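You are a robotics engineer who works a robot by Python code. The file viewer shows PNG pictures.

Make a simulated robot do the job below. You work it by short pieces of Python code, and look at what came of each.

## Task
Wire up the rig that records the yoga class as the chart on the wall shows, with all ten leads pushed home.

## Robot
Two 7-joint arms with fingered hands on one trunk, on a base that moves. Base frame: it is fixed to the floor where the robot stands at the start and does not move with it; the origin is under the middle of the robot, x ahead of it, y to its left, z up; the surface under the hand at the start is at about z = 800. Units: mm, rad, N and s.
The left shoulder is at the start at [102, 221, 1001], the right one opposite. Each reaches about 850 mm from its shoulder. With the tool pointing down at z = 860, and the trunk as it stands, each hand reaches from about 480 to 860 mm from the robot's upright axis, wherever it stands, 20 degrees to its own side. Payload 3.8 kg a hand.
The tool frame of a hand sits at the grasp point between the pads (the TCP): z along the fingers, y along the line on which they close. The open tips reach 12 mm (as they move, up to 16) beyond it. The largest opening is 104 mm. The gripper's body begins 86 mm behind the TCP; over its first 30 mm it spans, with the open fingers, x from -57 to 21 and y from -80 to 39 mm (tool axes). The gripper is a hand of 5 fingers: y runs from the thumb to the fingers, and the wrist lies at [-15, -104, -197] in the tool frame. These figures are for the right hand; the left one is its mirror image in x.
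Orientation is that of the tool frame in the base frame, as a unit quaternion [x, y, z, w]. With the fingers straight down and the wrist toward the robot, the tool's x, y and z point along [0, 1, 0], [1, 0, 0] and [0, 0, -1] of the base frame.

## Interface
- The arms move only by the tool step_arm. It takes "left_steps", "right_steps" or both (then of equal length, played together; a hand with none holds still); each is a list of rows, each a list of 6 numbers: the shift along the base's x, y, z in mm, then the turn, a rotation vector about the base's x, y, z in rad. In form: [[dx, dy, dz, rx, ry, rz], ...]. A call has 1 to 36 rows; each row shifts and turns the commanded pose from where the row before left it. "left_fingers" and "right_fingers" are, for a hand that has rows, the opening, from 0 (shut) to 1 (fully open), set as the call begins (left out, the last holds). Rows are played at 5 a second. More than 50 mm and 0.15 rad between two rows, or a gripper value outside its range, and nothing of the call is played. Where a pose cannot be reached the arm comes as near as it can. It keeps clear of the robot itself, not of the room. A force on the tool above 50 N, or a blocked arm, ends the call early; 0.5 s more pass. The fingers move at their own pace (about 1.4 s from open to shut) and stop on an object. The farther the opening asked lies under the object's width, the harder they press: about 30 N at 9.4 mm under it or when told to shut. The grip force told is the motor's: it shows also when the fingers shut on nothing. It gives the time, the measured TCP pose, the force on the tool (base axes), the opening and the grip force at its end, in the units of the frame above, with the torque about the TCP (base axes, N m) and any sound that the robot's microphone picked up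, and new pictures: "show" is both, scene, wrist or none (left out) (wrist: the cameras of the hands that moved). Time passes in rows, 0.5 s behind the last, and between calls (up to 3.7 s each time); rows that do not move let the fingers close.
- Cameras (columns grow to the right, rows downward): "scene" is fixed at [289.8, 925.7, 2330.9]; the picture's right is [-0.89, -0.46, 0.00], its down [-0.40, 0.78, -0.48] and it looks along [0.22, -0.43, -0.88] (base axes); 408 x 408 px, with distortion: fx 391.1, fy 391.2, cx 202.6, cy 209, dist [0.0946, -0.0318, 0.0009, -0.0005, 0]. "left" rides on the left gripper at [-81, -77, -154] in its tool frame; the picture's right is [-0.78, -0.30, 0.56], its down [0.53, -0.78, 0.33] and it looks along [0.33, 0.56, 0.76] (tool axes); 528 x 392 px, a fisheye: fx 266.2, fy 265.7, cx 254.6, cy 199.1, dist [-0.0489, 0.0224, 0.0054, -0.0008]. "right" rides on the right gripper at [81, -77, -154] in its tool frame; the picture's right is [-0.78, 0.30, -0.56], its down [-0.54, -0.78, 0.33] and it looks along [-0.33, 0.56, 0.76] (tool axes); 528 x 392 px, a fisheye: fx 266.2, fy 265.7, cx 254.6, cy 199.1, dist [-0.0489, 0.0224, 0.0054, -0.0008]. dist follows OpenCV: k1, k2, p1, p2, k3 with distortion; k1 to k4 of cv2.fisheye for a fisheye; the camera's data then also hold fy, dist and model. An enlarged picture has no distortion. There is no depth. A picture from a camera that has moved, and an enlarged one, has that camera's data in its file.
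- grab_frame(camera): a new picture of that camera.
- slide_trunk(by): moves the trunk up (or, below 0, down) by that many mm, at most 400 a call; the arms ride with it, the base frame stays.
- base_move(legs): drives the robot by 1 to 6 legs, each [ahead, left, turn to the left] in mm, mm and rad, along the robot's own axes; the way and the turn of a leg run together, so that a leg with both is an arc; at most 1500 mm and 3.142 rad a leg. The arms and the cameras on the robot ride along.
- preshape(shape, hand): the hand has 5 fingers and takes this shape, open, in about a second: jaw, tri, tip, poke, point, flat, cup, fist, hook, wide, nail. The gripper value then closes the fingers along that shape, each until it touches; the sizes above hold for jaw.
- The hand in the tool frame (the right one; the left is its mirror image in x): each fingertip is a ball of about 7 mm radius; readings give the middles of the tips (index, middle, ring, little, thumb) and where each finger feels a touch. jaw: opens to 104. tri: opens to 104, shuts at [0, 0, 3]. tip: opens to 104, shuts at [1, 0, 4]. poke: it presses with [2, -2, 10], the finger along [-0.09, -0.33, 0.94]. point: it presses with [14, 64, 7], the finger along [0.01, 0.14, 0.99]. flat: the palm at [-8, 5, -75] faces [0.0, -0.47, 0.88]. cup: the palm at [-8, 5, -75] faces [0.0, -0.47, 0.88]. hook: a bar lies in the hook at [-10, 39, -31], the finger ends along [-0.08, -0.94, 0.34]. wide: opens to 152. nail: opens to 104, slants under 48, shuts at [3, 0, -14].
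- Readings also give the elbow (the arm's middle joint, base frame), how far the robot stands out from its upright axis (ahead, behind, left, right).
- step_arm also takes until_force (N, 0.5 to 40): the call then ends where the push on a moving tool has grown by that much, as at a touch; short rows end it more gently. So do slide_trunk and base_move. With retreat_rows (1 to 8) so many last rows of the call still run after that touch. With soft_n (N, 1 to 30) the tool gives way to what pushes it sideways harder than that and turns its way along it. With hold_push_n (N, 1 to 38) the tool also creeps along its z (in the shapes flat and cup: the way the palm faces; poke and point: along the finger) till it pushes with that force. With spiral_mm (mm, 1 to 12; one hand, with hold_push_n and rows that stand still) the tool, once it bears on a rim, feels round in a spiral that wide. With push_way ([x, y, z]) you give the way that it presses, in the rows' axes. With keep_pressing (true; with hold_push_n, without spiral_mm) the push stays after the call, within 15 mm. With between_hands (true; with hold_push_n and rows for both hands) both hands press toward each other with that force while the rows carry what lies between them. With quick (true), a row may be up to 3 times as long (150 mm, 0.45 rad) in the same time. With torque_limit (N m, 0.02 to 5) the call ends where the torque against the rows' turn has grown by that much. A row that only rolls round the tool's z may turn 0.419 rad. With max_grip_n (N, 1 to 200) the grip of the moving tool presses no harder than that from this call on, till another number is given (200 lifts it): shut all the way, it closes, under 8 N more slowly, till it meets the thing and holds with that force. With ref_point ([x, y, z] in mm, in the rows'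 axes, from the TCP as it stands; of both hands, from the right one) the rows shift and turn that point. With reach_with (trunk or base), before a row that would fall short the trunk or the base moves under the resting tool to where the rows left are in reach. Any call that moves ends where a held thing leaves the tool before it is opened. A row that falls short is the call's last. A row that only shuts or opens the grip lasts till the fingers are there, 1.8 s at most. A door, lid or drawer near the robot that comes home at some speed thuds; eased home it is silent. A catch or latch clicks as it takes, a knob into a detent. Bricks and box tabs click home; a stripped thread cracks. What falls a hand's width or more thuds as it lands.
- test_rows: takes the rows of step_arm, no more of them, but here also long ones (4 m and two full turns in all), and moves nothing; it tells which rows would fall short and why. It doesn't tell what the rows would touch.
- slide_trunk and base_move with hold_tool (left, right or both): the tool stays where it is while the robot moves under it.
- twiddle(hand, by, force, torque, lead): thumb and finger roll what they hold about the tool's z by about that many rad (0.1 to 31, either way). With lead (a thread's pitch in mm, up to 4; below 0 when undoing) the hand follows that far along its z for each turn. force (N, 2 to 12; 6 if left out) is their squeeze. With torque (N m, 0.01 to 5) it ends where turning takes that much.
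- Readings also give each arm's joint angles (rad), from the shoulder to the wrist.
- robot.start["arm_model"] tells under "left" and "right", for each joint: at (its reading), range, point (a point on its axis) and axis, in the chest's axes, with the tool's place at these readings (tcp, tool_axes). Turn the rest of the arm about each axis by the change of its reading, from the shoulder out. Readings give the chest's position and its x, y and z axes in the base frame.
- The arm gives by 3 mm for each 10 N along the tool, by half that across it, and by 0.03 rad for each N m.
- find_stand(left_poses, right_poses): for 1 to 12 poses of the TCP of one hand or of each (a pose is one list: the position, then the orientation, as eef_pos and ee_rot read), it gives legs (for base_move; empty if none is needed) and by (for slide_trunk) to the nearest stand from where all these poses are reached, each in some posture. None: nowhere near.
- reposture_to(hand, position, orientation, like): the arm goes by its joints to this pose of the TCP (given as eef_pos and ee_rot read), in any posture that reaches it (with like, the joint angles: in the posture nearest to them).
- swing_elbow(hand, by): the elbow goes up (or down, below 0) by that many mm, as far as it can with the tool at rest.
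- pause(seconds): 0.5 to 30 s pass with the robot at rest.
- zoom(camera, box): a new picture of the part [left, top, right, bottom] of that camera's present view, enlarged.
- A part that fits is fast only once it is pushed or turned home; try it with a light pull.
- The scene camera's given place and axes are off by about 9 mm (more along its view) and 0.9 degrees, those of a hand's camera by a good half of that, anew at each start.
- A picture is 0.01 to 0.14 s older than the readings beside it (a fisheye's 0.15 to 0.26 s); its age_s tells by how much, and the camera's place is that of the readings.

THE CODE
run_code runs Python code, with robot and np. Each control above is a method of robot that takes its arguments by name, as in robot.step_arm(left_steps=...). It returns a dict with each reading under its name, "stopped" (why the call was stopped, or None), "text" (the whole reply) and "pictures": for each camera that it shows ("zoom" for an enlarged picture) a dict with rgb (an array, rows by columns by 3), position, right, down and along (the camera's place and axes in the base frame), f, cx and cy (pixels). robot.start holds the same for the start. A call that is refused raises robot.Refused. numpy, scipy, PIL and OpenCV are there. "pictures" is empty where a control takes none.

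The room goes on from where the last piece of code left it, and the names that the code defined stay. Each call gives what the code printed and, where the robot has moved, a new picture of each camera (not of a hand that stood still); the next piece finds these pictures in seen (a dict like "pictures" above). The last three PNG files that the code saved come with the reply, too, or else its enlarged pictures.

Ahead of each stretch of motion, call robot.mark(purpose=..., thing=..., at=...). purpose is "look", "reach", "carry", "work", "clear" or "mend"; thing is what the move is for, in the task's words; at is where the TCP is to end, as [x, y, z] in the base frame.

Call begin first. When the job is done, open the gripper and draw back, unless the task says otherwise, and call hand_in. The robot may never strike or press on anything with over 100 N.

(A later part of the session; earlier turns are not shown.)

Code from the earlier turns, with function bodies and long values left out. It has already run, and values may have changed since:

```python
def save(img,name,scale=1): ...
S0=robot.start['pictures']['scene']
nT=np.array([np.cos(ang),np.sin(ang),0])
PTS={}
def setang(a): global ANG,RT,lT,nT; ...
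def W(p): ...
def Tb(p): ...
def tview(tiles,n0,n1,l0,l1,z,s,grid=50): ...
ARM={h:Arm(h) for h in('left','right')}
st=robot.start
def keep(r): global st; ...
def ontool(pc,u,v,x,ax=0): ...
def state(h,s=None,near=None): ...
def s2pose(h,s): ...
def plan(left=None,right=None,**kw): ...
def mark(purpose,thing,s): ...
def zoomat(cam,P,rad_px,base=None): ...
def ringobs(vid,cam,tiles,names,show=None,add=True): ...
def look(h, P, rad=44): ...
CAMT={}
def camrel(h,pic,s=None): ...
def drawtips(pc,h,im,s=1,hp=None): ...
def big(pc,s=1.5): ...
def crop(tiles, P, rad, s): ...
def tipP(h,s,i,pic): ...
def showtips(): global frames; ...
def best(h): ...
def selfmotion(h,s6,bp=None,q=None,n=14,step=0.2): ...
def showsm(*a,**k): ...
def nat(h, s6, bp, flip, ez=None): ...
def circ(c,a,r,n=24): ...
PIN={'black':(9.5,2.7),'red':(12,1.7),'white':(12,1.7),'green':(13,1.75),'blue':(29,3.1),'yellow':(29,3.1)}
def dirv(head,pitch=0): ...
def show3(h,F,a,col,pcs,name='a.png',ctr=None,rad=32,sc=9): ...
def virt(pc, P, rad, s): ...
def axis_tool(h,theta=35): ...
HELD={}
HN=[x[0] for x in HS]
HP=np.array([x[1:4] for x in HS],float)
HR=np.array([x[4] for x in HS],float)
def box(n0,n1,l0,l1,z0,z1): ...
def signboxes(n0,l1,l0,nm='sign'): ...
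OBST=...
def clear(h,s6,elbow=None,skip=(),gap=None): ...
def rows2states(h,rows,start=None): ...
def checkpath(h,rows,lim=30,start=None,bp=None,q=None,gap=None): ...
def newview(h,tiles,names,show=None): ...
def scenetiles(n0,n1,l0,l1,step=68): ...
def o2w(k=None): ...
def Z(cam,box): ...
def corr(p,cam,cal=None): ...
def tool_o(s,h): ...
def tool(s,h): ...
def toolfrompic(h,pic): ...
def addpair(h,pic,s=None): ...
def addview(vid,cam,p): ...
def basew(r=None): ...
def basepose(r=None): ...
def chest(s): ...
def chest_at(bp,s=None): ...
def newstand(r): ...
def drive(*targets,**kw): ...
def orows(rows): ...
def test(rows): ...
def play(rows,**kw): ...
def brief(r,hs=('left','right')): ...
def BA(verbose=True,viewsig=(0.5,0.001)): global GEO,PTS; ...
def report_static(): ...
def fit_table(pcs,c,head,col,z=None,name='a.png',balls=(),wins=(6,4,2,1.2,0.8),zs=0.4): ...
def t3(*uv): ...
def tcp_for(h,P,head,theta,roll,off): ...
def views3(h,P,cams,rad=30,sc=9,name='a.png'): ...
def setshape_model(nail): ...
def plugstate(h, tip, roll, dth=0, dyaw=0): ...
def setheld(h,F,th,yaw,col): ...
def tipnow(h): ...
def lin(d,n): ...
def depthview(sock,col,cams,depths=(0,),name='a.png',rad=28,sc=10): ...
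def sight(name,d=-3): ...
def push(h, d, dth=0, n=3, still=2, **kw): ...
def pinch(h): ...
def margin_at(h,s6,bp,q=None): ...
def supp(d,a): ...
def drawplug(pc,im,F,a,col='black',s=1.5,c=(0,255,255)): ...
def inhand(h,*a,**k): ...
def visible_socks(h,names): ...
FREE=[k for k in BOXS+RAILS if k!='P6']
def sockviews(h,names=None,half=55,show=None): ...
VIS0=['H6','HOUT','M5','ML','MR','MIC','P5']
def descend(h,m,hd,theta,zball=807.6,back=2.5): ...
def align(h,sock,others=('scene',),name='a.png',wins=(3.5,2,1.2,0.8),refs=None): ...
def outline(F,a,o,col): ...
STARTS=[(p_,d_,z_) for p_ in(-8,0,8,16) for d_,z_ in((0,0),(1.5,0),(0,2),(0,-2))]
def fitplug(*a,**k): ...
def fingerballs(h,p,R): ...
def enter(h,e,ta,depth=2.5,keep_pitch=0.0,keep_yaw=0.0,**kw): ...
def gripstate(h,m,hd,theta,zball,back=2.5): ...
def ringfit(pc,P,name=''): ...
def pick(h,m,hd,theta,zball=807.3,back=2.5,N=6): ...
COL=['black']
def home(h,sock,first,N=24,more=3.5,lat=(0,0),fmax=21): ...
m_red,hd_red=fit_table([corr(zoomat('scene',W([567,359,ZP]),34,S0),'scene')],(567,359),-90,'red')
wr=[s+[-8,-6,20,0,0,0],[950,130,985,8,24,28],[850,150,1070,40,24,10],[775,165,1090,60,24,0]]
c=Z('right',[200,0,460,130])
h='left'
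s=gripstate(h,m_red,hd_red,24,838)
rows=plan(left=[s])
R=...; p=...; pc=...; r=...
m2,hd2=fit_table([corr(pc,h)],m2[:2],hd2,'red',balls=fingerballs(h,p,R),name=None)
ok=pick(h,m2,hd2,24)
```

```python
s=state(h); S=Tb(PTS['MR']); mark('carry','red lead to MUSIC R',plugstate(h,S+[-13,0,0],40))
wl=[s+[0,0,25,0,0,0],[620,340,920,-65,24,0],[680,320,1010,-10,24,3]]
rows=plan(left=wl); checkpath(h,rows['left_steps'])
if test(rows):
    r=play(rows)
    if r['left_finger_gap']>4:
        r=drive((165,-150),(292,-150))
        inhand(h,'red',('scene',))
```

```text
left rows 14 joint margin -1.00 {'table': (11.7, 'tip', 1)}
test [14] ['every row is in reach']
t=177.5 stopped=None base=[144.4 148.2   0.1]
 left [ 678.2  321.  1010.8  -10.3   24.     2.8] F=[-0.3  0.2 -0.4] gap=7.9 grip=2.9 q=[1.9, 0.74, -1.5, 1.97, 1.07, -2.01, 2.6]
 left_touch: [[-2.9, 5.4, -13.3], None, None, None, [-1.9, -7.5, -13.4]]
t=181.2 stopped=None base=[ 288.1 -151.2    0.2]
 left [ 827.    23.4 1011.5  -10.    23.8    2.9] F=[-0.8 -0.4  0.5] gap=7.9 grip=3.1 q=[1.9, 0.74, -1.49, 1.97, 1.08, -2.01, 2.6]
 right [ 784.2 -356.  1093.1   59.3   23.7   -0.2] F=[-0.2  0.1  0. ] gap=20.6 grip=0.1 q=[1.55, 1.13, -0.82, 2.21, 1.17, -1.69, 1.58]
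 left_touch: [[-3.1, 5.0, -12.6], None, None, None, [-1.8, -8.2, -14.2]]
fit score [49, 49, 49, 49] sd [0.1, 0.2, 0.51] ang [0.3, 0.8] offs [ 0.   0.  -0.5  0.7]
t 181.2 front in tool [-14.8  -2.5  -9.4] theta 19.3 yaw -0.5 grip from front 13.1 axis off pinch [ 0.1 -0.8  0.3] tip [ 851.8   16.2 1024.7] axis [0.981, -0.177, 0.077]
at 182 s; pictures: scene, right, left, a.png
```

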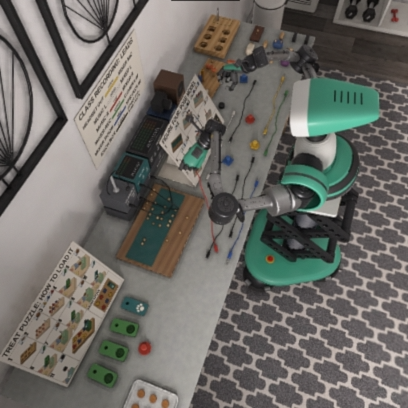

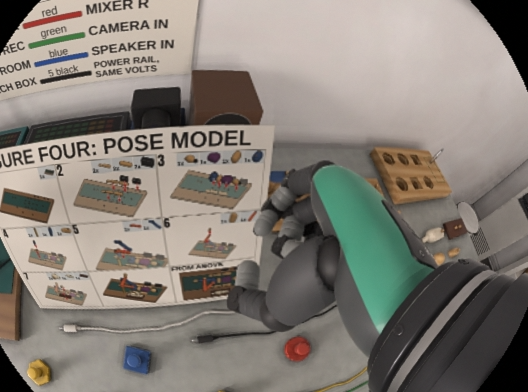

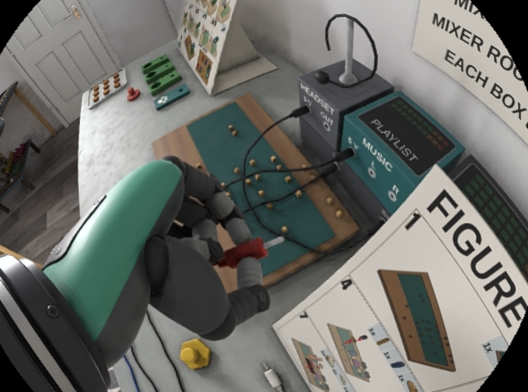

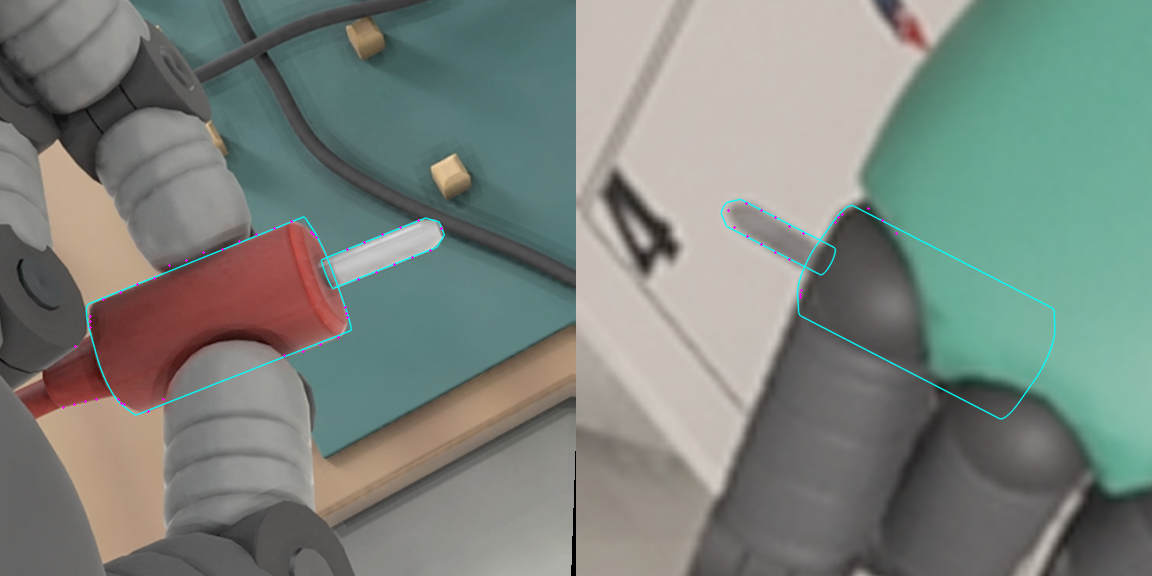

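```python
sockviews('left',['HOUT','ML','MR']); BA(False)
S=Tb(PTS['MR']); print(S,basepose(),state(h))
sT=plugstate(h,S+[-11,0,0],40); print(sT)
wl=[[885,50,985,-3,22,22],sT+[-22,8,25,0,0,-3],sT]
rows=plan(left=wl); checkpath(h,rows['left_steps']); ok=test(rows)
print(clear(h,plugstate(h,S+[13.4,0,0],40)))
tiles=scenetiles(480,900,-50,500,90); save(tview(tiles,480,900,-50,500,806,1.6),'b.png')
```

```text
L15 {'ML': [-1.0, -1.1], 'MR': [-1.1, -1.6]}
GEO [ 133.7 1165.4 1009.1  901.7  835.7] cost 117.1 stands [[3.0, 0.6, -0.2], [2.9, 0.5, 0.4]] +- [2.6 4.5 6.3] last views {'L14': [-0.3, 0.5, -0.4, -0.5, 1.1, -0.7], 'L15': [0.0, 0.0, 0.0, -0.1, -0.0, -0.1]}
[1009.1   34.8  901.8] [ 288.4 -152.2    0.4] [ 826.7   24.1 1011.5   -9.9   23.8    2.9]
[973.9  27.8 889.7   0.6  18.9  40. ]
left rows 8 joint margin 0.12 {'rig': (28.5, 'iDIP', 8), 'sign': (18.7, 't', 5)}
test [8] ['every row is in reach']
{'table': (78.2, 'iDIP'), 'rig': (4.1, 'iDIP'), 'speaker': (330.5, 'tIP'), 'cam': (233.1, 'tIP'), 'headset': (44.4, 'cam'), 'wall': (112.8, 'cam'), 'board': (61.8, 'mPIP'), 'pegsR': (52.8, 'mPIP'), 'pegs': (60.4, 'rPIP'), 'model': (452.2, 'tIP'), 'sign': (21.5, 'wrist'), 'signbase': (97.7, 'tip'), 'signrib': (88.5, 'tIP'), 'treat': (390.9, 'palm'), 'treatbase': (416.0, 'palm'), 'treatrib': (470.7, 'palm')}
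at 182 s; pictures: scene, b.png
```

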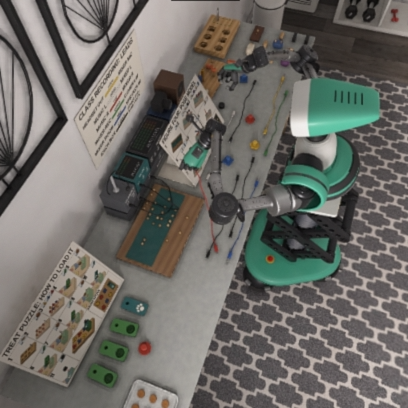

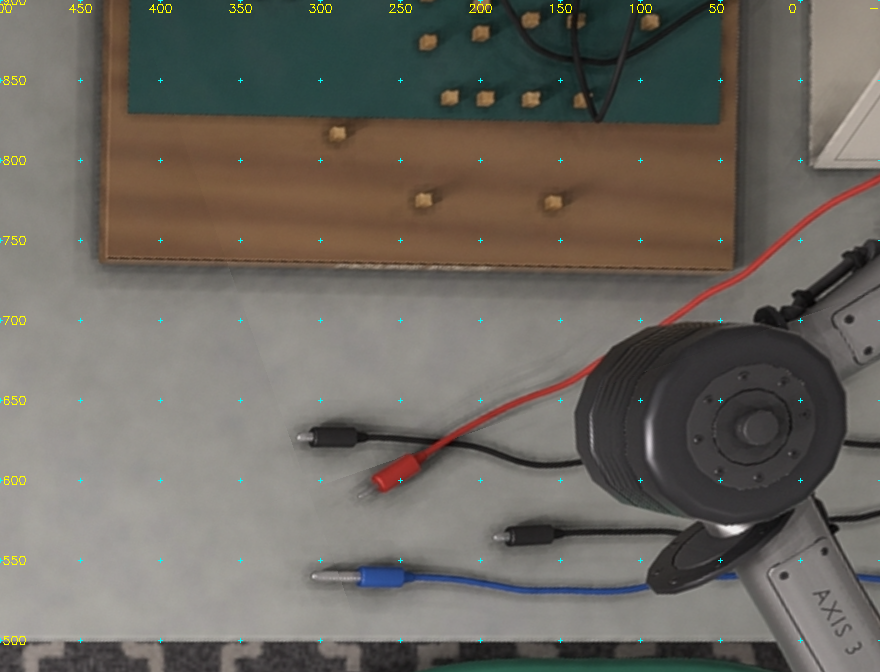

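```python
mark('carry','red lead to MUSIC R',sT)
r=play(rows); H0=dict(HELD[h])
e,ta=align(h,'MR',('scene',)); print(H0,HELD[h])
```

```text
t=184.8 stopped=None base=[ 288.3 -152.2    0.4]
 left [976.9  28.1 895.6   0.6  18.9  39.9] F=[ 0.3 -0.6 -0.5] gap=7.7 grip=2.8 q=[1.63, 0.62, -1.4, 1.21, 1.32, -1.4, 2.37]
 left_touch: [[-2.8, 4.9, -12.3], None, None, None, [-2.4, -7.2, -14.1]]
fit score [39, 39, 39, 39] sd [0.13, 0.2, 0.51] ang [0.6, 1.6] offs [ 0.  -0.   0.1 -0. ]
rings [('left', 0.66, [1.9, 0.1, 0.0]), ('scene', 0.96, [-1.8, -0.4, -0.5])]
tip - socket [-10.2   0.2   5.3] yaw 0.4 pitch 3.3 | theta in hand 16.5 grip from front 12.4 off pinch [ 0.3 -0.6  0.9] | by readings [-7.6  0.4  6.7]
{'F': array([-14.8,  -2.5,  -9.4]), 'a': array([-0.9, -0. ,  0.3]), 'col': 'red'} {'F': array([-15.1,  -2.5,  -9.3]), 'a': array([-1. , -0. ,  0.3]), 'col': 'red'}
at 185 s; pictures: scene, left, a.png
```

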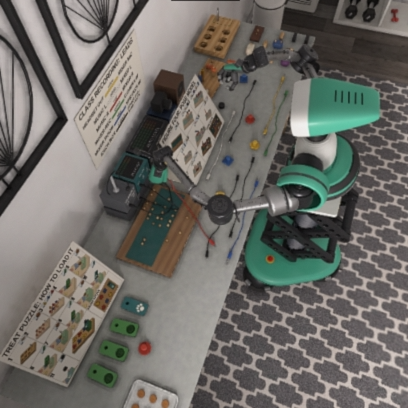

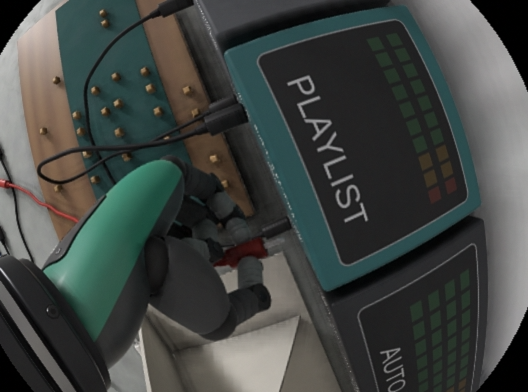

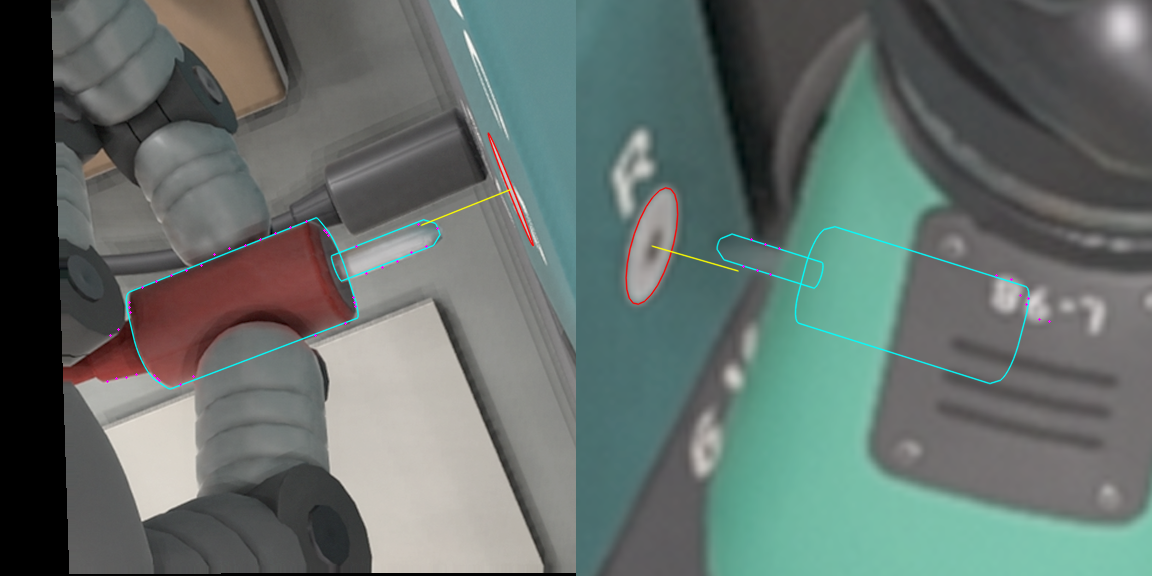

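```python
mark('work','red lead into MUSIC R',plugstate(h,S+[13.4,0,0],40))
e2=e+[0,0,-0.3]; ta2=Tb(dirv(0.4,2.5))
r=enter(h,e2,ta2,3.0)
e,ta=align(h,'MR',())
```

```text
t=187.1 stopped=None base=[ 288.3 -152.2    0.4]
 left [987.9  27.3 891.5   2.4  15.8  40.2] F=[-1.6  0.1 -0.2] gap=7.8 grip=3.1 q=[1.64, 0.55, -1.39, 1.06, 1.34, -1.42, 2.29]
 left_touch: [[-1.8, 6.6, -12.5], None, None, None, [-4.5, -6.6, -11.8]]
fit score [25, 25, 20, 17] sd [1.52, 1.1, 1.51] ang [0.6, 1.6] offs [-0.   0.6]
rings [('left', 0.31, [-1.1, 6.7, -1.8])]
tip - socket [ 0.9 -7.2 -3.2] yaw -15.9 pitch -6.0 | theta in hand 32.4 grip from front 10.3 off pinch [ 1.2 -0.3  1.8] | by readings [ 0.5 -7.3 -2.3]
at 187 s; pictures: scene, left, a.png
```

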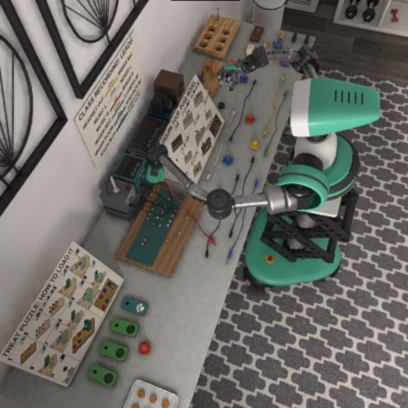

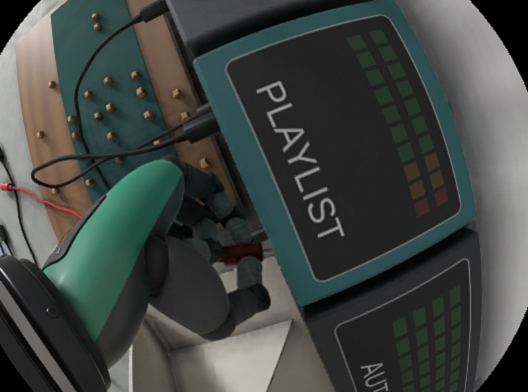

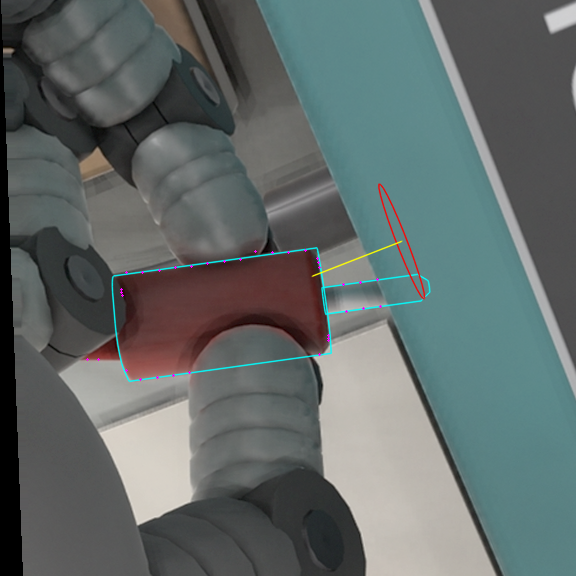

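```python
s=state(h); mark('mend','red lead into MUSIC R',s+[-13,0,0,0,0,0])
Hb=dict(HELD[h]); print(Hb)
sb=s+[-13,2,0,0,9,3]; print({k:v for k,v in clear(h,sb).items() if v[0]<30})
r=push(h,[-13,3,1],dth=9,n=4)
e,ta=align(h,'MR',('scene',)); print(HELD[h])
```

```text
{'F': array([-11.3,  -3.4,  -6.5]), 'a': array([-0.8, -0.2,  0.5]), 'col': 'red'}
{'rig': (29.7, 'tIP')}
t=188.8 stopped=None base=[ 288.4 -152.2    0.4]
 left [976.   31.  891.6  -5.2  27.4  39.7] F=[ 0.1 -0.1 -0.2] gap=7.8 grip=3.0 q=[1.59, 0.7, -1.39, 1.35, 1.23, -1.3, 2.44]
 left_touch: [[-3.2, 5.2, -13.5], None, None, None, [-3.0, -6.9, -12.8]]
fit score [35, 35, 35, 35] sd [0.12, 0.23, 0.64] ang [0.4, 1.1] offs [ 0.  -0.   0.2 -0.1]
rings [('left', 0.75, [0.6, 0.4, -0.0]), ('scene', 0.96, [-1.8, -0.4, -0.5])]
tip - socket [-11.6  -4.2  -2.2] yaw -12.7 pitch -1.2 | theta in hand 33.2 grip from front 10.6 off pinch [ 2.5 -0.2  3.8] | by readings [-12.5  -3.6  -2. ]
{'F': array([-10.5,  -2.5,  -4.6]), 'a': array([-0.8, -0.1,  0.5]), 'col': 'red'}
at 189 s; pictures: scene, left, a.png
```

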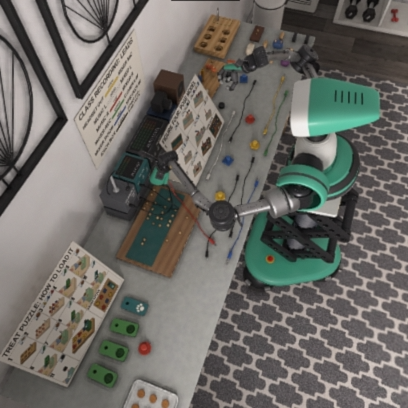

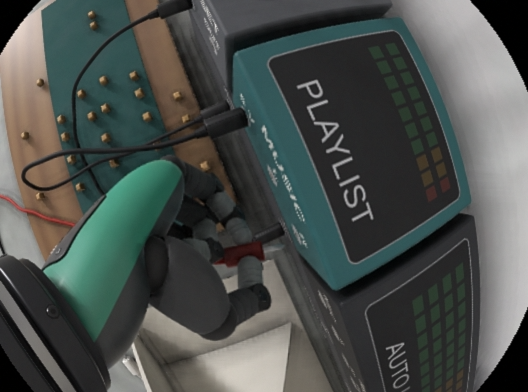

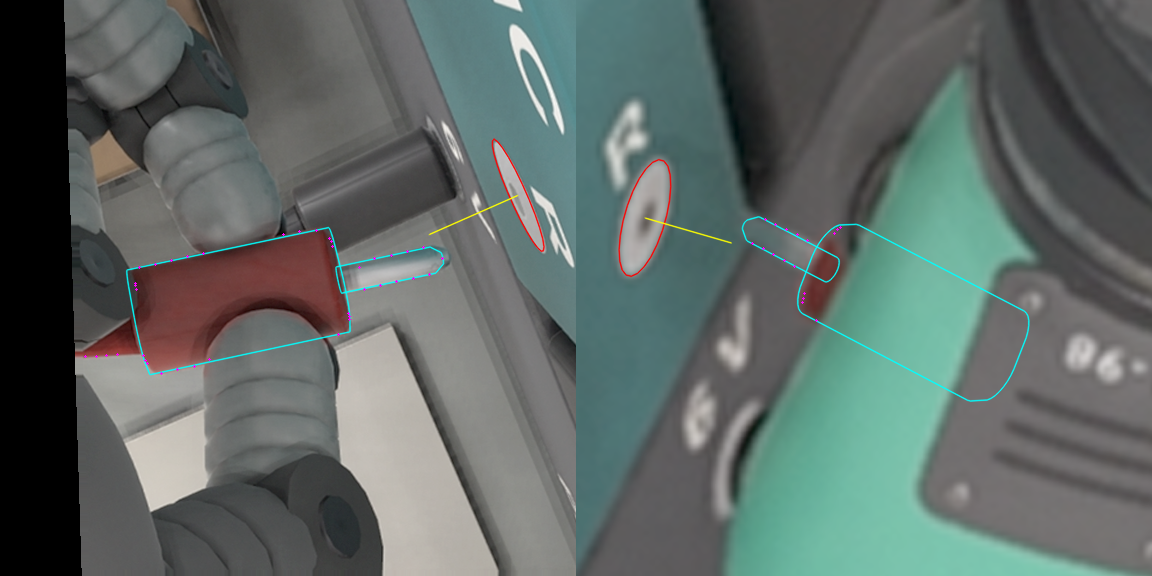

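```python
pc=corr(zoomat('scene',PTS['MR']-15*nT,34,S0),'scene'); vp=virt(pc,PTS['MR']-15*nT,22,18); g=vp['rgb'].astype(float); g=np.clip((g-40)/(150-40),0,1)*255
save(g.astype(np.uint8),'b.png')
for roll in (40,45,50):
    for d in (-5,13.4):
        sx=plugstate(h,S+[d,0,0],roll); print(roll,d,sx,{k:v for k,v in clear(h,sx).items() if v[0]<25})
```

```text
40 -5 [984.2  30.  893.2   6.4  29.1  40. ] {'rig': (20.4, 'tIP'), 'sign': (22.7, 'flange')}
40 13.4 [1002.6   30.   893.2    6.4   29.1   40. ] {'rig': (2.0, 'tIP'), 'sign': (17.7, 'wrist')}
45 -5 [984.2  29.3 893.6   6.9  28.3  45. ] {'rig': (20.4, 'tIP')}
45 13.4 [1002.6   29.3  893.6    6.9   28.3   45. ] {'rig': (2.0, 'tIP')}
50 -5 [984.2  28.6 894.1   7.6  27.3  50. ] {'rig': (20.4, 'tIP')}
50 13.4 [1002.6   28.6  894.1    7.6   27.3   50. ] {'rig': (2.0, 'tIP'), 'headset': (17.8, 'cam')}
at 189 s; pictures: b.png
```

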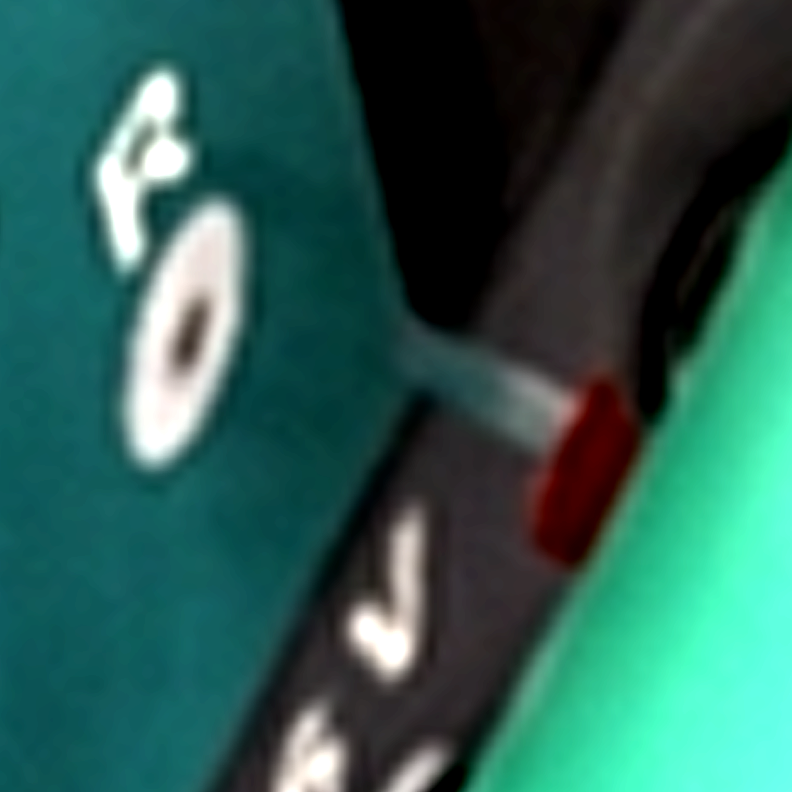

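```python
mark('work','red lead into MUSIC R',plugstate(h,S+[13.4,0,0],40))
r=enter(h,e,ta,-3.5)
e,ta=align(h,'MR',('scene',)); print(HELD[h])
```

```text
t=190.5 stopped=None base=[ 288.3 -152.2    0.4]
 left [986.2  31.9 893.1   6.7  28.8  39.8] F=[ 0.1  0.1 -0.2] gap=7.8 grip=3.4 q=[1.6, 0.65, -1.4, 1.34, 1.13, -1.35, 2.7]
 left_touch: [[-3.3, 5.1, -13.2], None, None, None, [-4.6, -7.4, -13.0]]
fit score [37, 37, 37, 37] sd [0.14, 0.2, 0.56] ang [0.3, 0.8] offs [0. 0. 0. 0.]
rings [('left', 0.87, [1.8, 0.3, 0.2]), ('scene', 0.96, [-1.8, -0.4, -0.5])]
tip - socket [-3.8  1.5  2.8] yaw 0.1 pitch 2.1 | theta in hand 31.3 grip from front 10.6 off pinch [ 1.1 -1.2  1.6] | by readings [-3.   2.9  3.4]
{'F': array([-12.1,  -3.7,  -7.1]), 'a': array([-0.8, -0.1,  0.5]), 'col': 'red'}
at 191 s; pictures: scene, left, a.png
```

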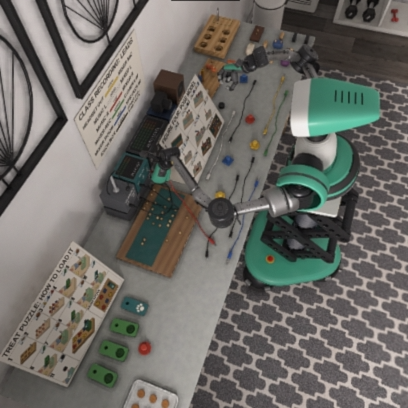

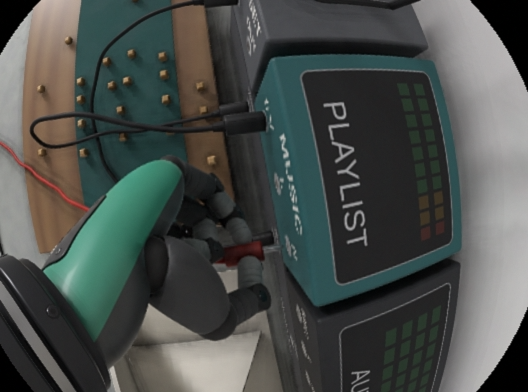

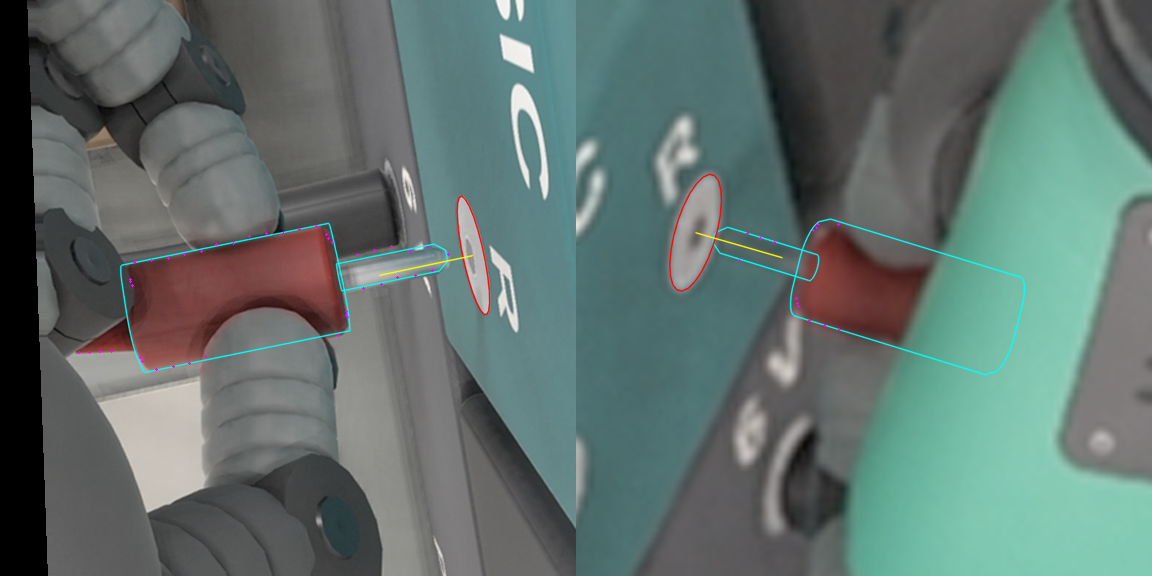

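```python
def camview(h,s6,P):
    p,R=s2pose(h,np.array(s6,float)); c=p+R@CAMT[h][0]; M=R@CAMT[h][1]; d=P-c; D=np.linalg.norm(d); x=M.T@d/D; ang=np.arccos(x[2]); rr=266*ang*(1-0.049*ang**2); k=rr/np.hypot(x[0],x[1])
    X=p+(HP*[1 if h=='right' else -1,1,1])@R.T; t=(X-c)@d/D; dist=np.linalg.norm(np.cross(X-c,d/D),axis=1)-HR; dist[(t<25)|(t>D)]=99; dist[HN.index('brk')]=99
    return Tb(c),D,np.array([254.6+k*x[0],199.1+k*x[1]]),dist.min()
def losclear(c,P,skip=('table','rig')):
    X=np.linspace(c,P,80)[:-3]; out=99
    for k,(c0,M,hw) in OBST.items():
        if k in skip: continue
        q=np.abs((X-c0)@M)-hw; out=min(out,(np.linalg.norm(np.maximum(q,0),axis=1)+np.minimum(q.max(1),0)).min())
    return out
def handballs(h,s6=None):
    p,R=s2pose(h,state(h) if s6 is None else np.array(s6,float)); return (p+(HP*[1 if h=='right' else -1,1,1])@R.T)@RT
XL_=handballs('left'); qr=np.array(st['right_joint angles']); cp,cR=chest(st); res=[]
for hd in (80,100,120,140):
  for th in (10,24,38):
    for ro in (-15,0,20):
      for n_ in (980,1010,1040):
        for l_ in (-140,-180,-220):
          for z_ in (1010,1050,1100):
            s6=[n_,l_,z_,hd,th,ro]; c,D,uv,occ=camview('right',s6,PTS['MR']-6*nT)
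            if not(35<uv[0]<490 and 35<uv[1]<355) or occ<12 or not(945<c[0]<985): continue
            cl=min(v[0] for v in clear('right',s6).values())
            if cl<25 or losclear(c,S+[-6,0,0])<8: continue
            XR_=handballs('right',s6); dd=(np.linalg.norm(XR_[:,None]-XL_[None],axis=2)-HR[:,None]-HR[None]).min()
            if dd<50: continue
            p,R=s2pose('right',np.array(s6,float)); q,e_,m_,_=ARM['right'].ik(cR.T@(p-cp),cR.T@R,qr,60,0.02)
            if e_>2: continue
            ang=np.degrees(np.arctan2(S[1]-c[1],c[2]-S[2])); res.append((round(D/np.sin(np.radians(ang+20))),s6,c.round().tolist(),round(ang),uv.round().tolist(),round(occ),cl,round(dd),round(m_,2)))
for x in sorted(res)[:14]: print(x)
```

```text
(428, [1040, -140, 1010, 100, 10, 0], [955.0, -101.0, 1176.0], 26, [72.0, 200.0], 75, 30.3, 105, 0.32)
(446, [1040, -140, 1010, 80, 10, 0], [974.0, -74.0, 1176.0], 22, [54.0, 252.0], 77, 27.9, 94, 0.32)
(472, [1040, -220, 1050, 100, 10, 0], [955.0, -181.0, 1216.0], 34, [44.0, 177.0], 83, 28.8, 189, 0.53)
(478, [1040, -140, 1050, 100, 38, 0], [970.0, -183.0, 1222.0], 34, [137.0, 262.0], 53, 29.3, 171, 0.47)
(479, [1040, -180, 1050, 100, 10, 0], [955.0, -141.0, 1216.0], 29, [60.0, 195.0], 79, 39.7, 157, 0.41)
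(482, [1040, -220, 1050, 80, 24, 0], [967.0, -195.0, 1224.0], 36, [50.0, 264.0], 77, 27.8, 209, 0.68)
(483, [1040, -180, 1050, 100, 24, 0], [962.0, -182.0, 1224.0], 34, [88.0, 224.0], 70, 31.2, 198, 0.5)
(483, [1040, -140, 1050, 80, 38, 0], [959.0, -157.0, 1222.0], 31, [127.0, 302.0], 56, 25.8, 159, 0.61)
(485, [1040, -220, 1050, 100, 24, 0], [962.0, -222.0, 1224.0], 39, [73.0, 210.0], 75, 27.6, 231, 0.58)
(487, [1040, -180, 1050, 80, 24, 0], [967.0, -155.0, 1224.0], 31, [71.0, 273.0], 72, 28.9, 177, 0.59)
(490, [1040, -180, 1050, 80, 10, 0], [974.0, -114.0, 1216.0], 25, [38.0, 248.0], 80, 38.4, 144, 0.42)
(492, [1040, -140, 1050, 100, 24, 0], [962.0, -142.0, 1224.0], 29, [107.0, 240.0], 64, 40.0, 167, 0.36)
(505, [1040, -140, 1050, 80, 24, 0], [967.0, -115.0, 1224.0], 25, [94.0, 282.0], 66, 36.2, 148, 0.48)
(529, [1040, -140, 1050, 80, 10, 0], [974.0, -74.0, 1216.0], 19, [63.0, 260.0], 74, 38.4, 119, 0.24)
at 191 s; pictures: none, as the robot has not moved
```

```python
sR=[1032,-215,1068,97,22,0]; print(camview('right',sR,PTS['MR']-6*nT))
wr=[[930,-280,1118,80,23,0],[1005,-230,1100,93,22,0],sR]
rows=plan(right=wr); checkpath('right',rows['right_steps'])
if test(rows):
    mark('look','red pin before MUSIC R, after a miss',np.array(sR))
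    r=play(rows)
    e,ta=align(h,'MR',('scene','right')); print(HELD[h])
```

```text
(array([ 953.8, -206.6, 1241.3]), np.float64(419.48392820526783), array([ 72.9, 215.8]), np.float64(74.15671838159504))
right rows 10 joint margin 0.35 {}
test [10] ['every row is in reach']
t=193.1 stopped=None base=[ 288.3 -152.2    0.4]
 right [1031.3 -214.3 1068.    97.3   22.     0. ] F=[ 1.1  0.8 -0.7] gap=20.6 grip=0.1 q=[1.76, 0.23, -0.95, 0.74, 1.21, -1.24, 0.42]
 left_touch: [[-2.6, 4.9, -13.2], None, None, None, [-3.4, -6.5, -12.7]]
fit score [44, 44, 43, 42] sd [0.12, 0.12, 0.27] ang [0.2, 0.4] offs [-0.   0.  -0.3 -0.  -0.1  0.1]
rings [('left', 0.87, [1.8, 0.6, 0.1]), ('scene', 0.96, [-1.8, -0.4, -0.5]), ('right', 0.9, [2.0, -0.8, -0.2])]
tip - socket [-4.   2.4  5.8] yaw 2.6 pitch 9.4 | theta in hand 24.1 grip from front 10.5 off pinch [ 1.  -1.1  1.8] | by readings [-3.2  4.   6.3]
{'F': array([-12.7,  -4.1,  -8.1]), 'a': array([-0.9, -0.2,  0.4]), 'col': 'red'}
at 193 s; pictures: scene, right, a.png
```

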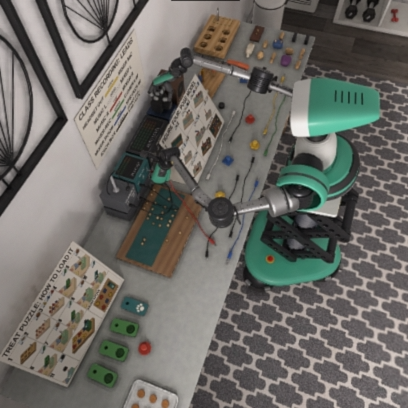

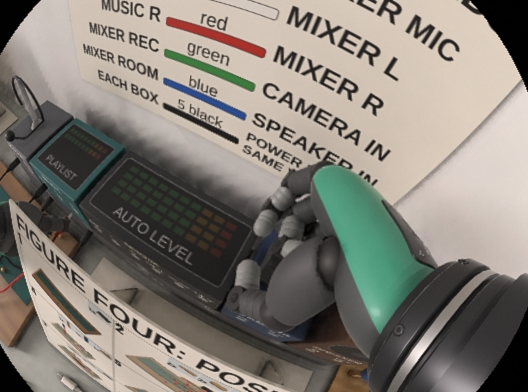

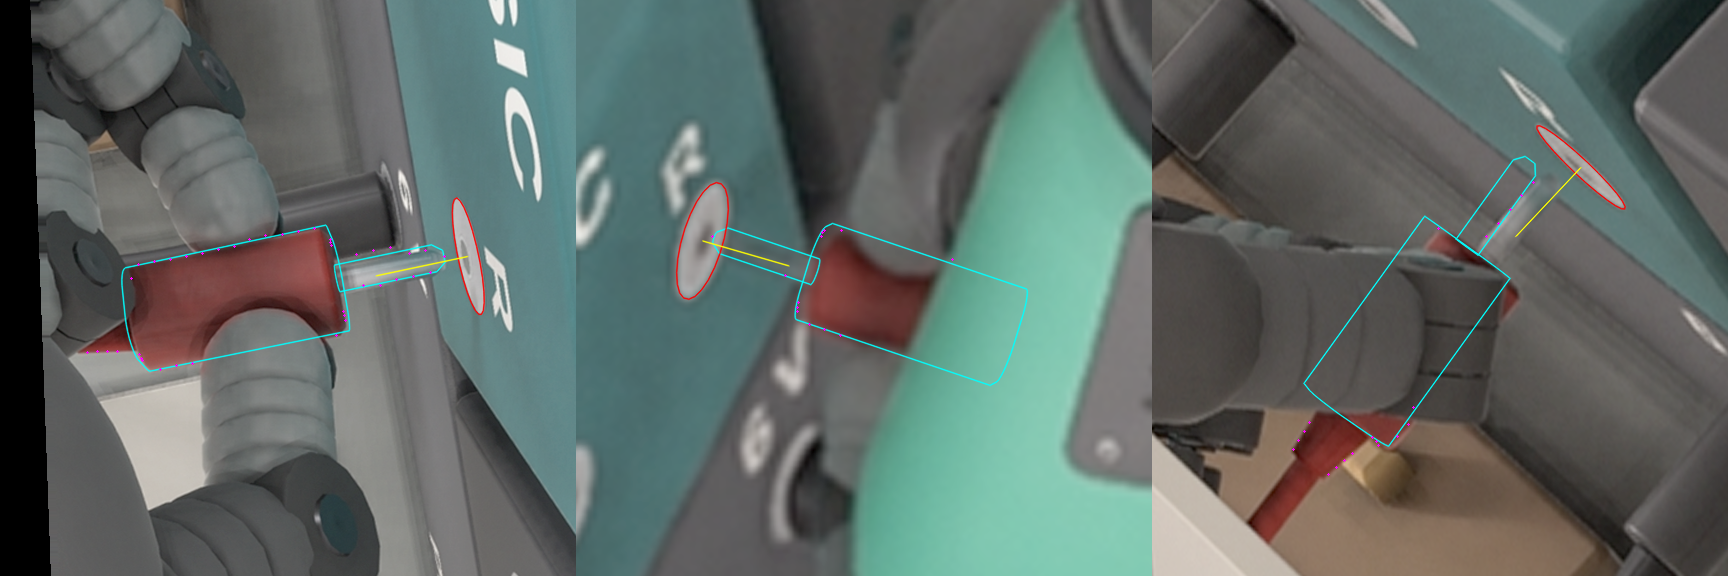

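```python
print(STARTS)
a_=np.array([-0.85,-0.1,0.52]); a_/=np.linalg.norm(a_)
HELD[h]=dict(F=np.array([-11.5,-3.2,-6.0]),a=a_,col='red')
ST0=list(STARTS); STARTS[:]=[(0,0,0)]
e,ta=align(h,'MR',('scene','right'),wins=(1.2,0.8)); print(HELD[h]); STARTS[:]=ST0
```

```text
[(-8, 0, 0), (-8, 1.5, 0), (-8, 0, 2), (-8, 0, -2), (0, 0, 0), (0, 1.5, 0), (0, 0, 2), (0, 0, -2), (8, 0, 0), (8, 1.5, 0), (8, 0, 2), (8, 0, -2), (16, 0, 0), (16, 1.5, 0), (16, 0, 2), (16, 0, -2)]
fit score [45] sd [0.11, 0.11, 0.26] ang [0.2, 0.3] offs [ 0.  -0.1 -0.1 -0.3 -0.   0.3]
rings [('left', 0.87, [1.8, 0.6, 0.1]), ('scene', 0.96, [-1.8, -0.4, -0.5]), ('right', 0.89, [2.1, -0.9, -0.3])]
tip - socket [-3.8  1.1  1.6] yaw 0.8 pitch 3.1 | theta in hand 30.1 grip from front 10.5 off pinch [ 1.9 -0.6  3.2] | by readings [-3.   2.7  2.1]
{'F': array([-11.3,  -3.1,  -5.8]), 'a': array([-0.9, -0.1,  0.5]), 'col': 'red'}
at 193 s; pictures: a.png
```

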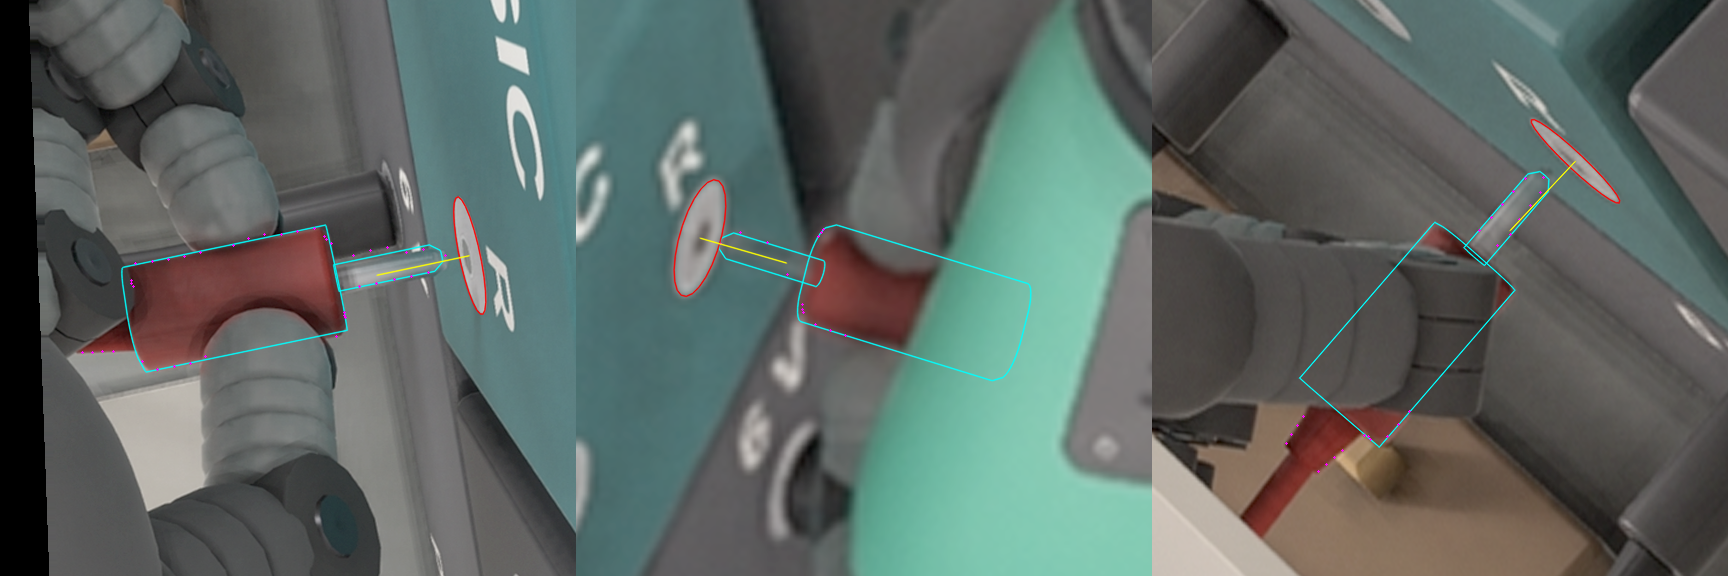

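```python
mark('work','red lead into MUSIC R',plugstate(h,S+[13.4,0,0],40))
r=enter(h,e,ta,2.5,keep_pitch=1.0)
STARTS[:]=[(0,0,0)]
e,ta=align(h,'MR',('scene','right'),wins=(2,1.2,0.8)); STARTS[:]=ST0
```

```text
t=194.6 stopped=None base=[ 288.3 -152.2    0.4]
 left [991.1  31.8 892.    7.3  26.4  39.3] F=[-0.7  0.1 -0.3] gap=7.8 grip=2.5 q=[1.62, 0.62, -1.41, 1.27, 1.18, -1.36, 2.64]
 left_touch: [[-2.7, 4.6, -12.5], None, None, None, [-4.5, -7.3, -11.8]]
fit score [43] sd [0.11, 0.13, 0.29] ang [0.2, 0.4] offs [-0.  -0.1  0.1 -0.2  0.1  0. ]
rings [('left', 0.61, [1.8, 0.6, 0.1]), ('scene', 0.9, [-1.8, -0.4, -0.5]), ('right', 0.86, [1.5, -0.5, -0.1])]
tip - socket [1.2 0.7 0.3] yaw -0.5 pitch 2.2 | theta in hand 29.6 grip from front 10.7 off pinch [ 2.1 -0.4  3.6] | by readings [2.  1.7 0.1]
at 195 s; pictures: scene, left, a.png
```

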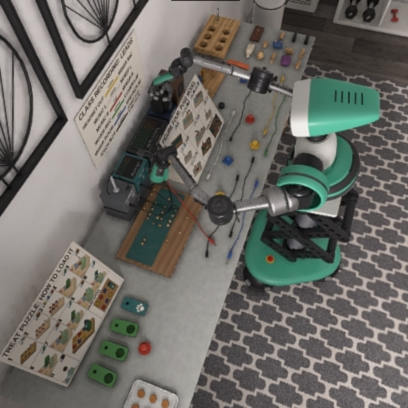

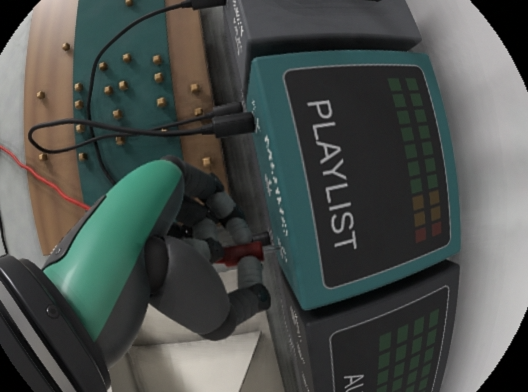

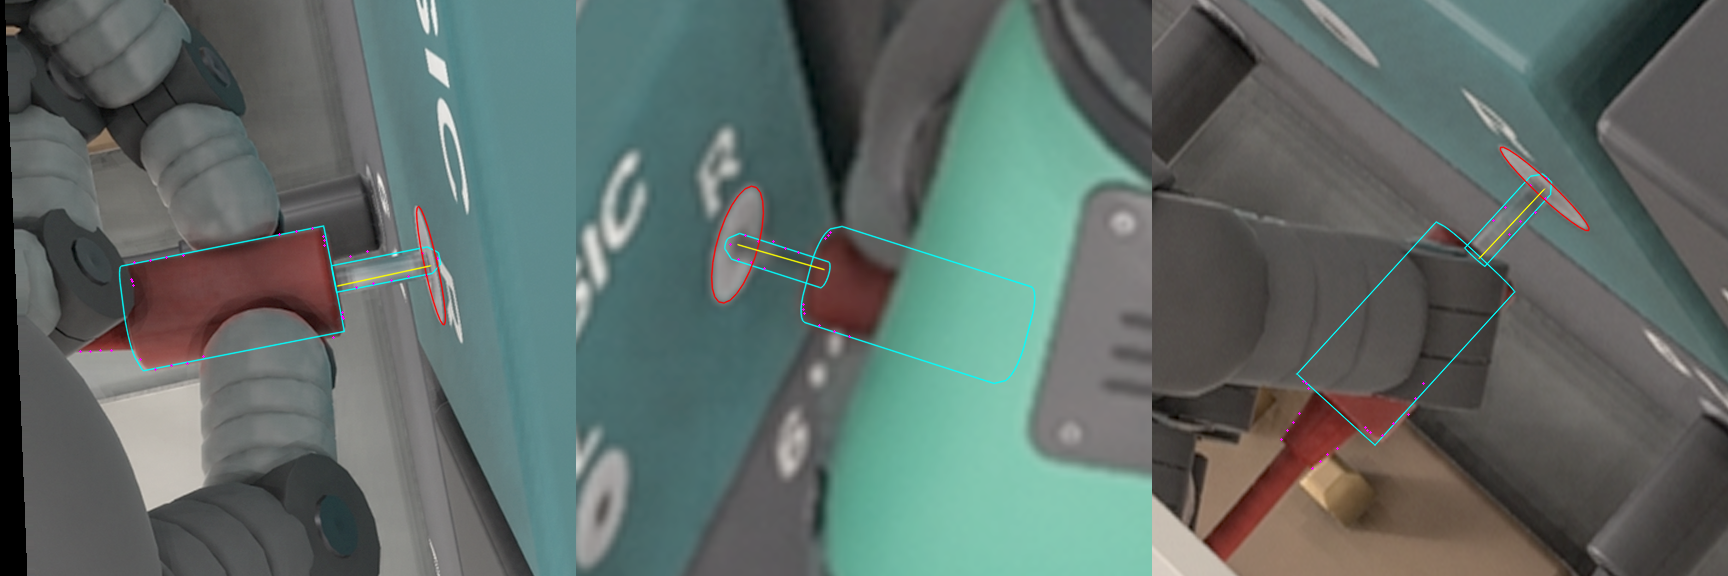

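```python
r=push(h,[4.5,-0.6,-0.2],n=2)
STARTS[:]=[(0,0,0),(0,-1.5,0)]
e,ta=align(h,'MR',('scene','right'),wins=(2,1.2,0.8)); STARTS[:]=ST0
```

```text
t=195.9 stopped=None base=[ 288.3 -152.2    0.4]
 left [994.6  30.3 892.9   7.3  26.4  39.3] F=[-2.4  0.1 -0.3] gap=7.2 grip=6.0 q=[1.62, 0.6, -1.41, 1.24, 1.18, -1.35, 2.63]
 left_touch: [[-1.7, 4.8, -11.5], None, None, None, [-3.4, -8.3, -11.3]]
fit score [43, 43] sd [0.11, 0.12, 0.29] ang [0.2, 0.5] offs [-0.1 -0.   0.  -0.2  0.3 -0.2]
rings [('left', 0.61, [1.8, 0.6, 0.1]), ('scene', 0.89, [-1.8, -0.5, -0.5]), ('right', 0.85, [2.2, -0.0, 0.3])]
tip - socket [2.4 0.7 0.5] yaw 1.7 pitch 4.6 | theta in hand 26.4 grip from front 8.8 off pinch [ 2.4 -0.6  4.7] | by readings [3.5 0.5 1.2]
at 196 s; pictures: scene, left, a.png
```

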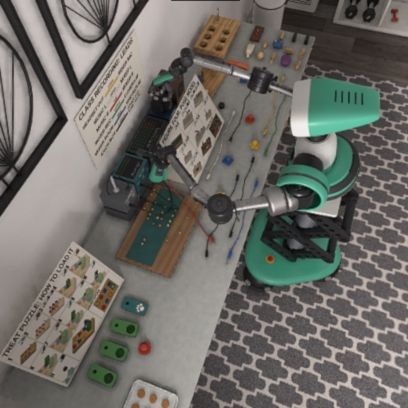

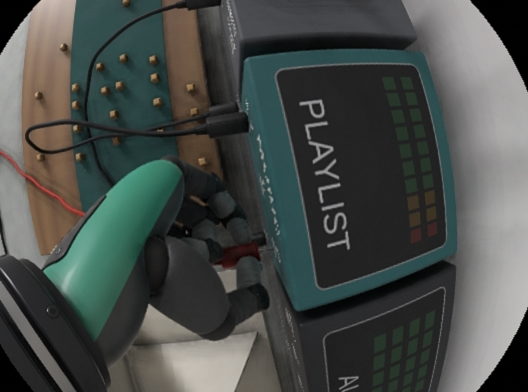

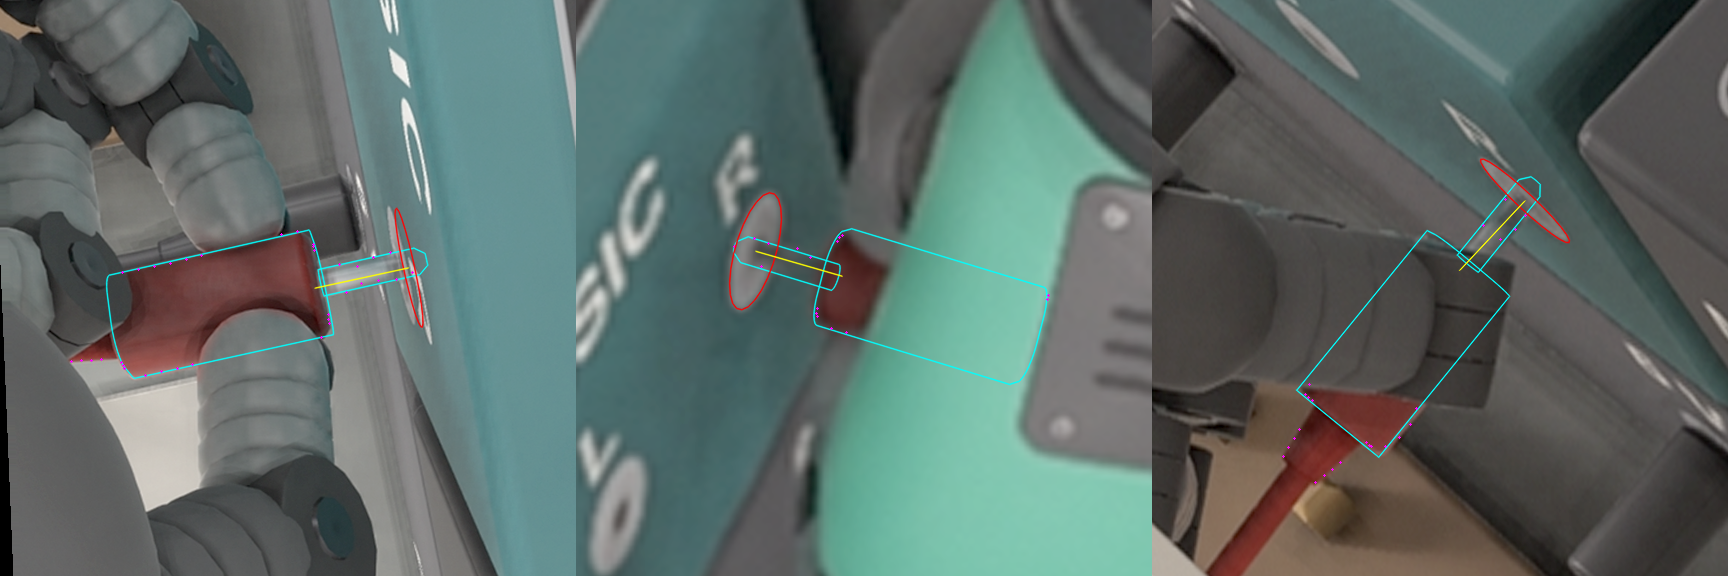

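```python
snap=home(h,'MR',8.0,N=22)
STARTS[:]=[(0,0,0),(0,-1.5,0),(0,0,-1.5),(0,-1.5,-1.5)]
e,ta=align(h,'MR',('scene','right'),wins=(2,1.2,0.8)); STARTS[:]=ST0
```

```text
t=197.2 stopped=None base=[ 288.2 -152.2    0.4]
 left [1000.4   30.2  893.2    7.3   26.4   39.3] F=[-8.5 -0.1  0.9] gap=6.1 grip=21.4 q=[1.62, 0.58, -1.41, 1.2, 1.18, -1.35, 2.61]
 left_touch: [[-0.2, 5.5, -7.3], None, None, None, [-1.2, -7.3, -9.8]]
pinch-S [-13.7   3.1   3.2] snap False
fit score [43, 43, 43, 42] sd [0.11, 0.14, 0.32] ang [0.3, 0.6] offs [-0.  -0.   0.  -0.1  0.1 -0.1]
rings [('left', 0.61, [1.8, 0.6, 0.1]), ('scene', 0.86, [-1.8, -0.3, -0.6]), ('right', 0.75, [1.3, 0.5, 0.6])]
tip - socket [6.1 0.2 0.9] yaw 3.3 pitch 2.1 | theta in hand 27.2 grip from front 7.6 off pinch [ 1.8 -1.   3.4] | by readings [7.4 1.1 1.7]
at 197 s; pictures: scene, left, a.png
```

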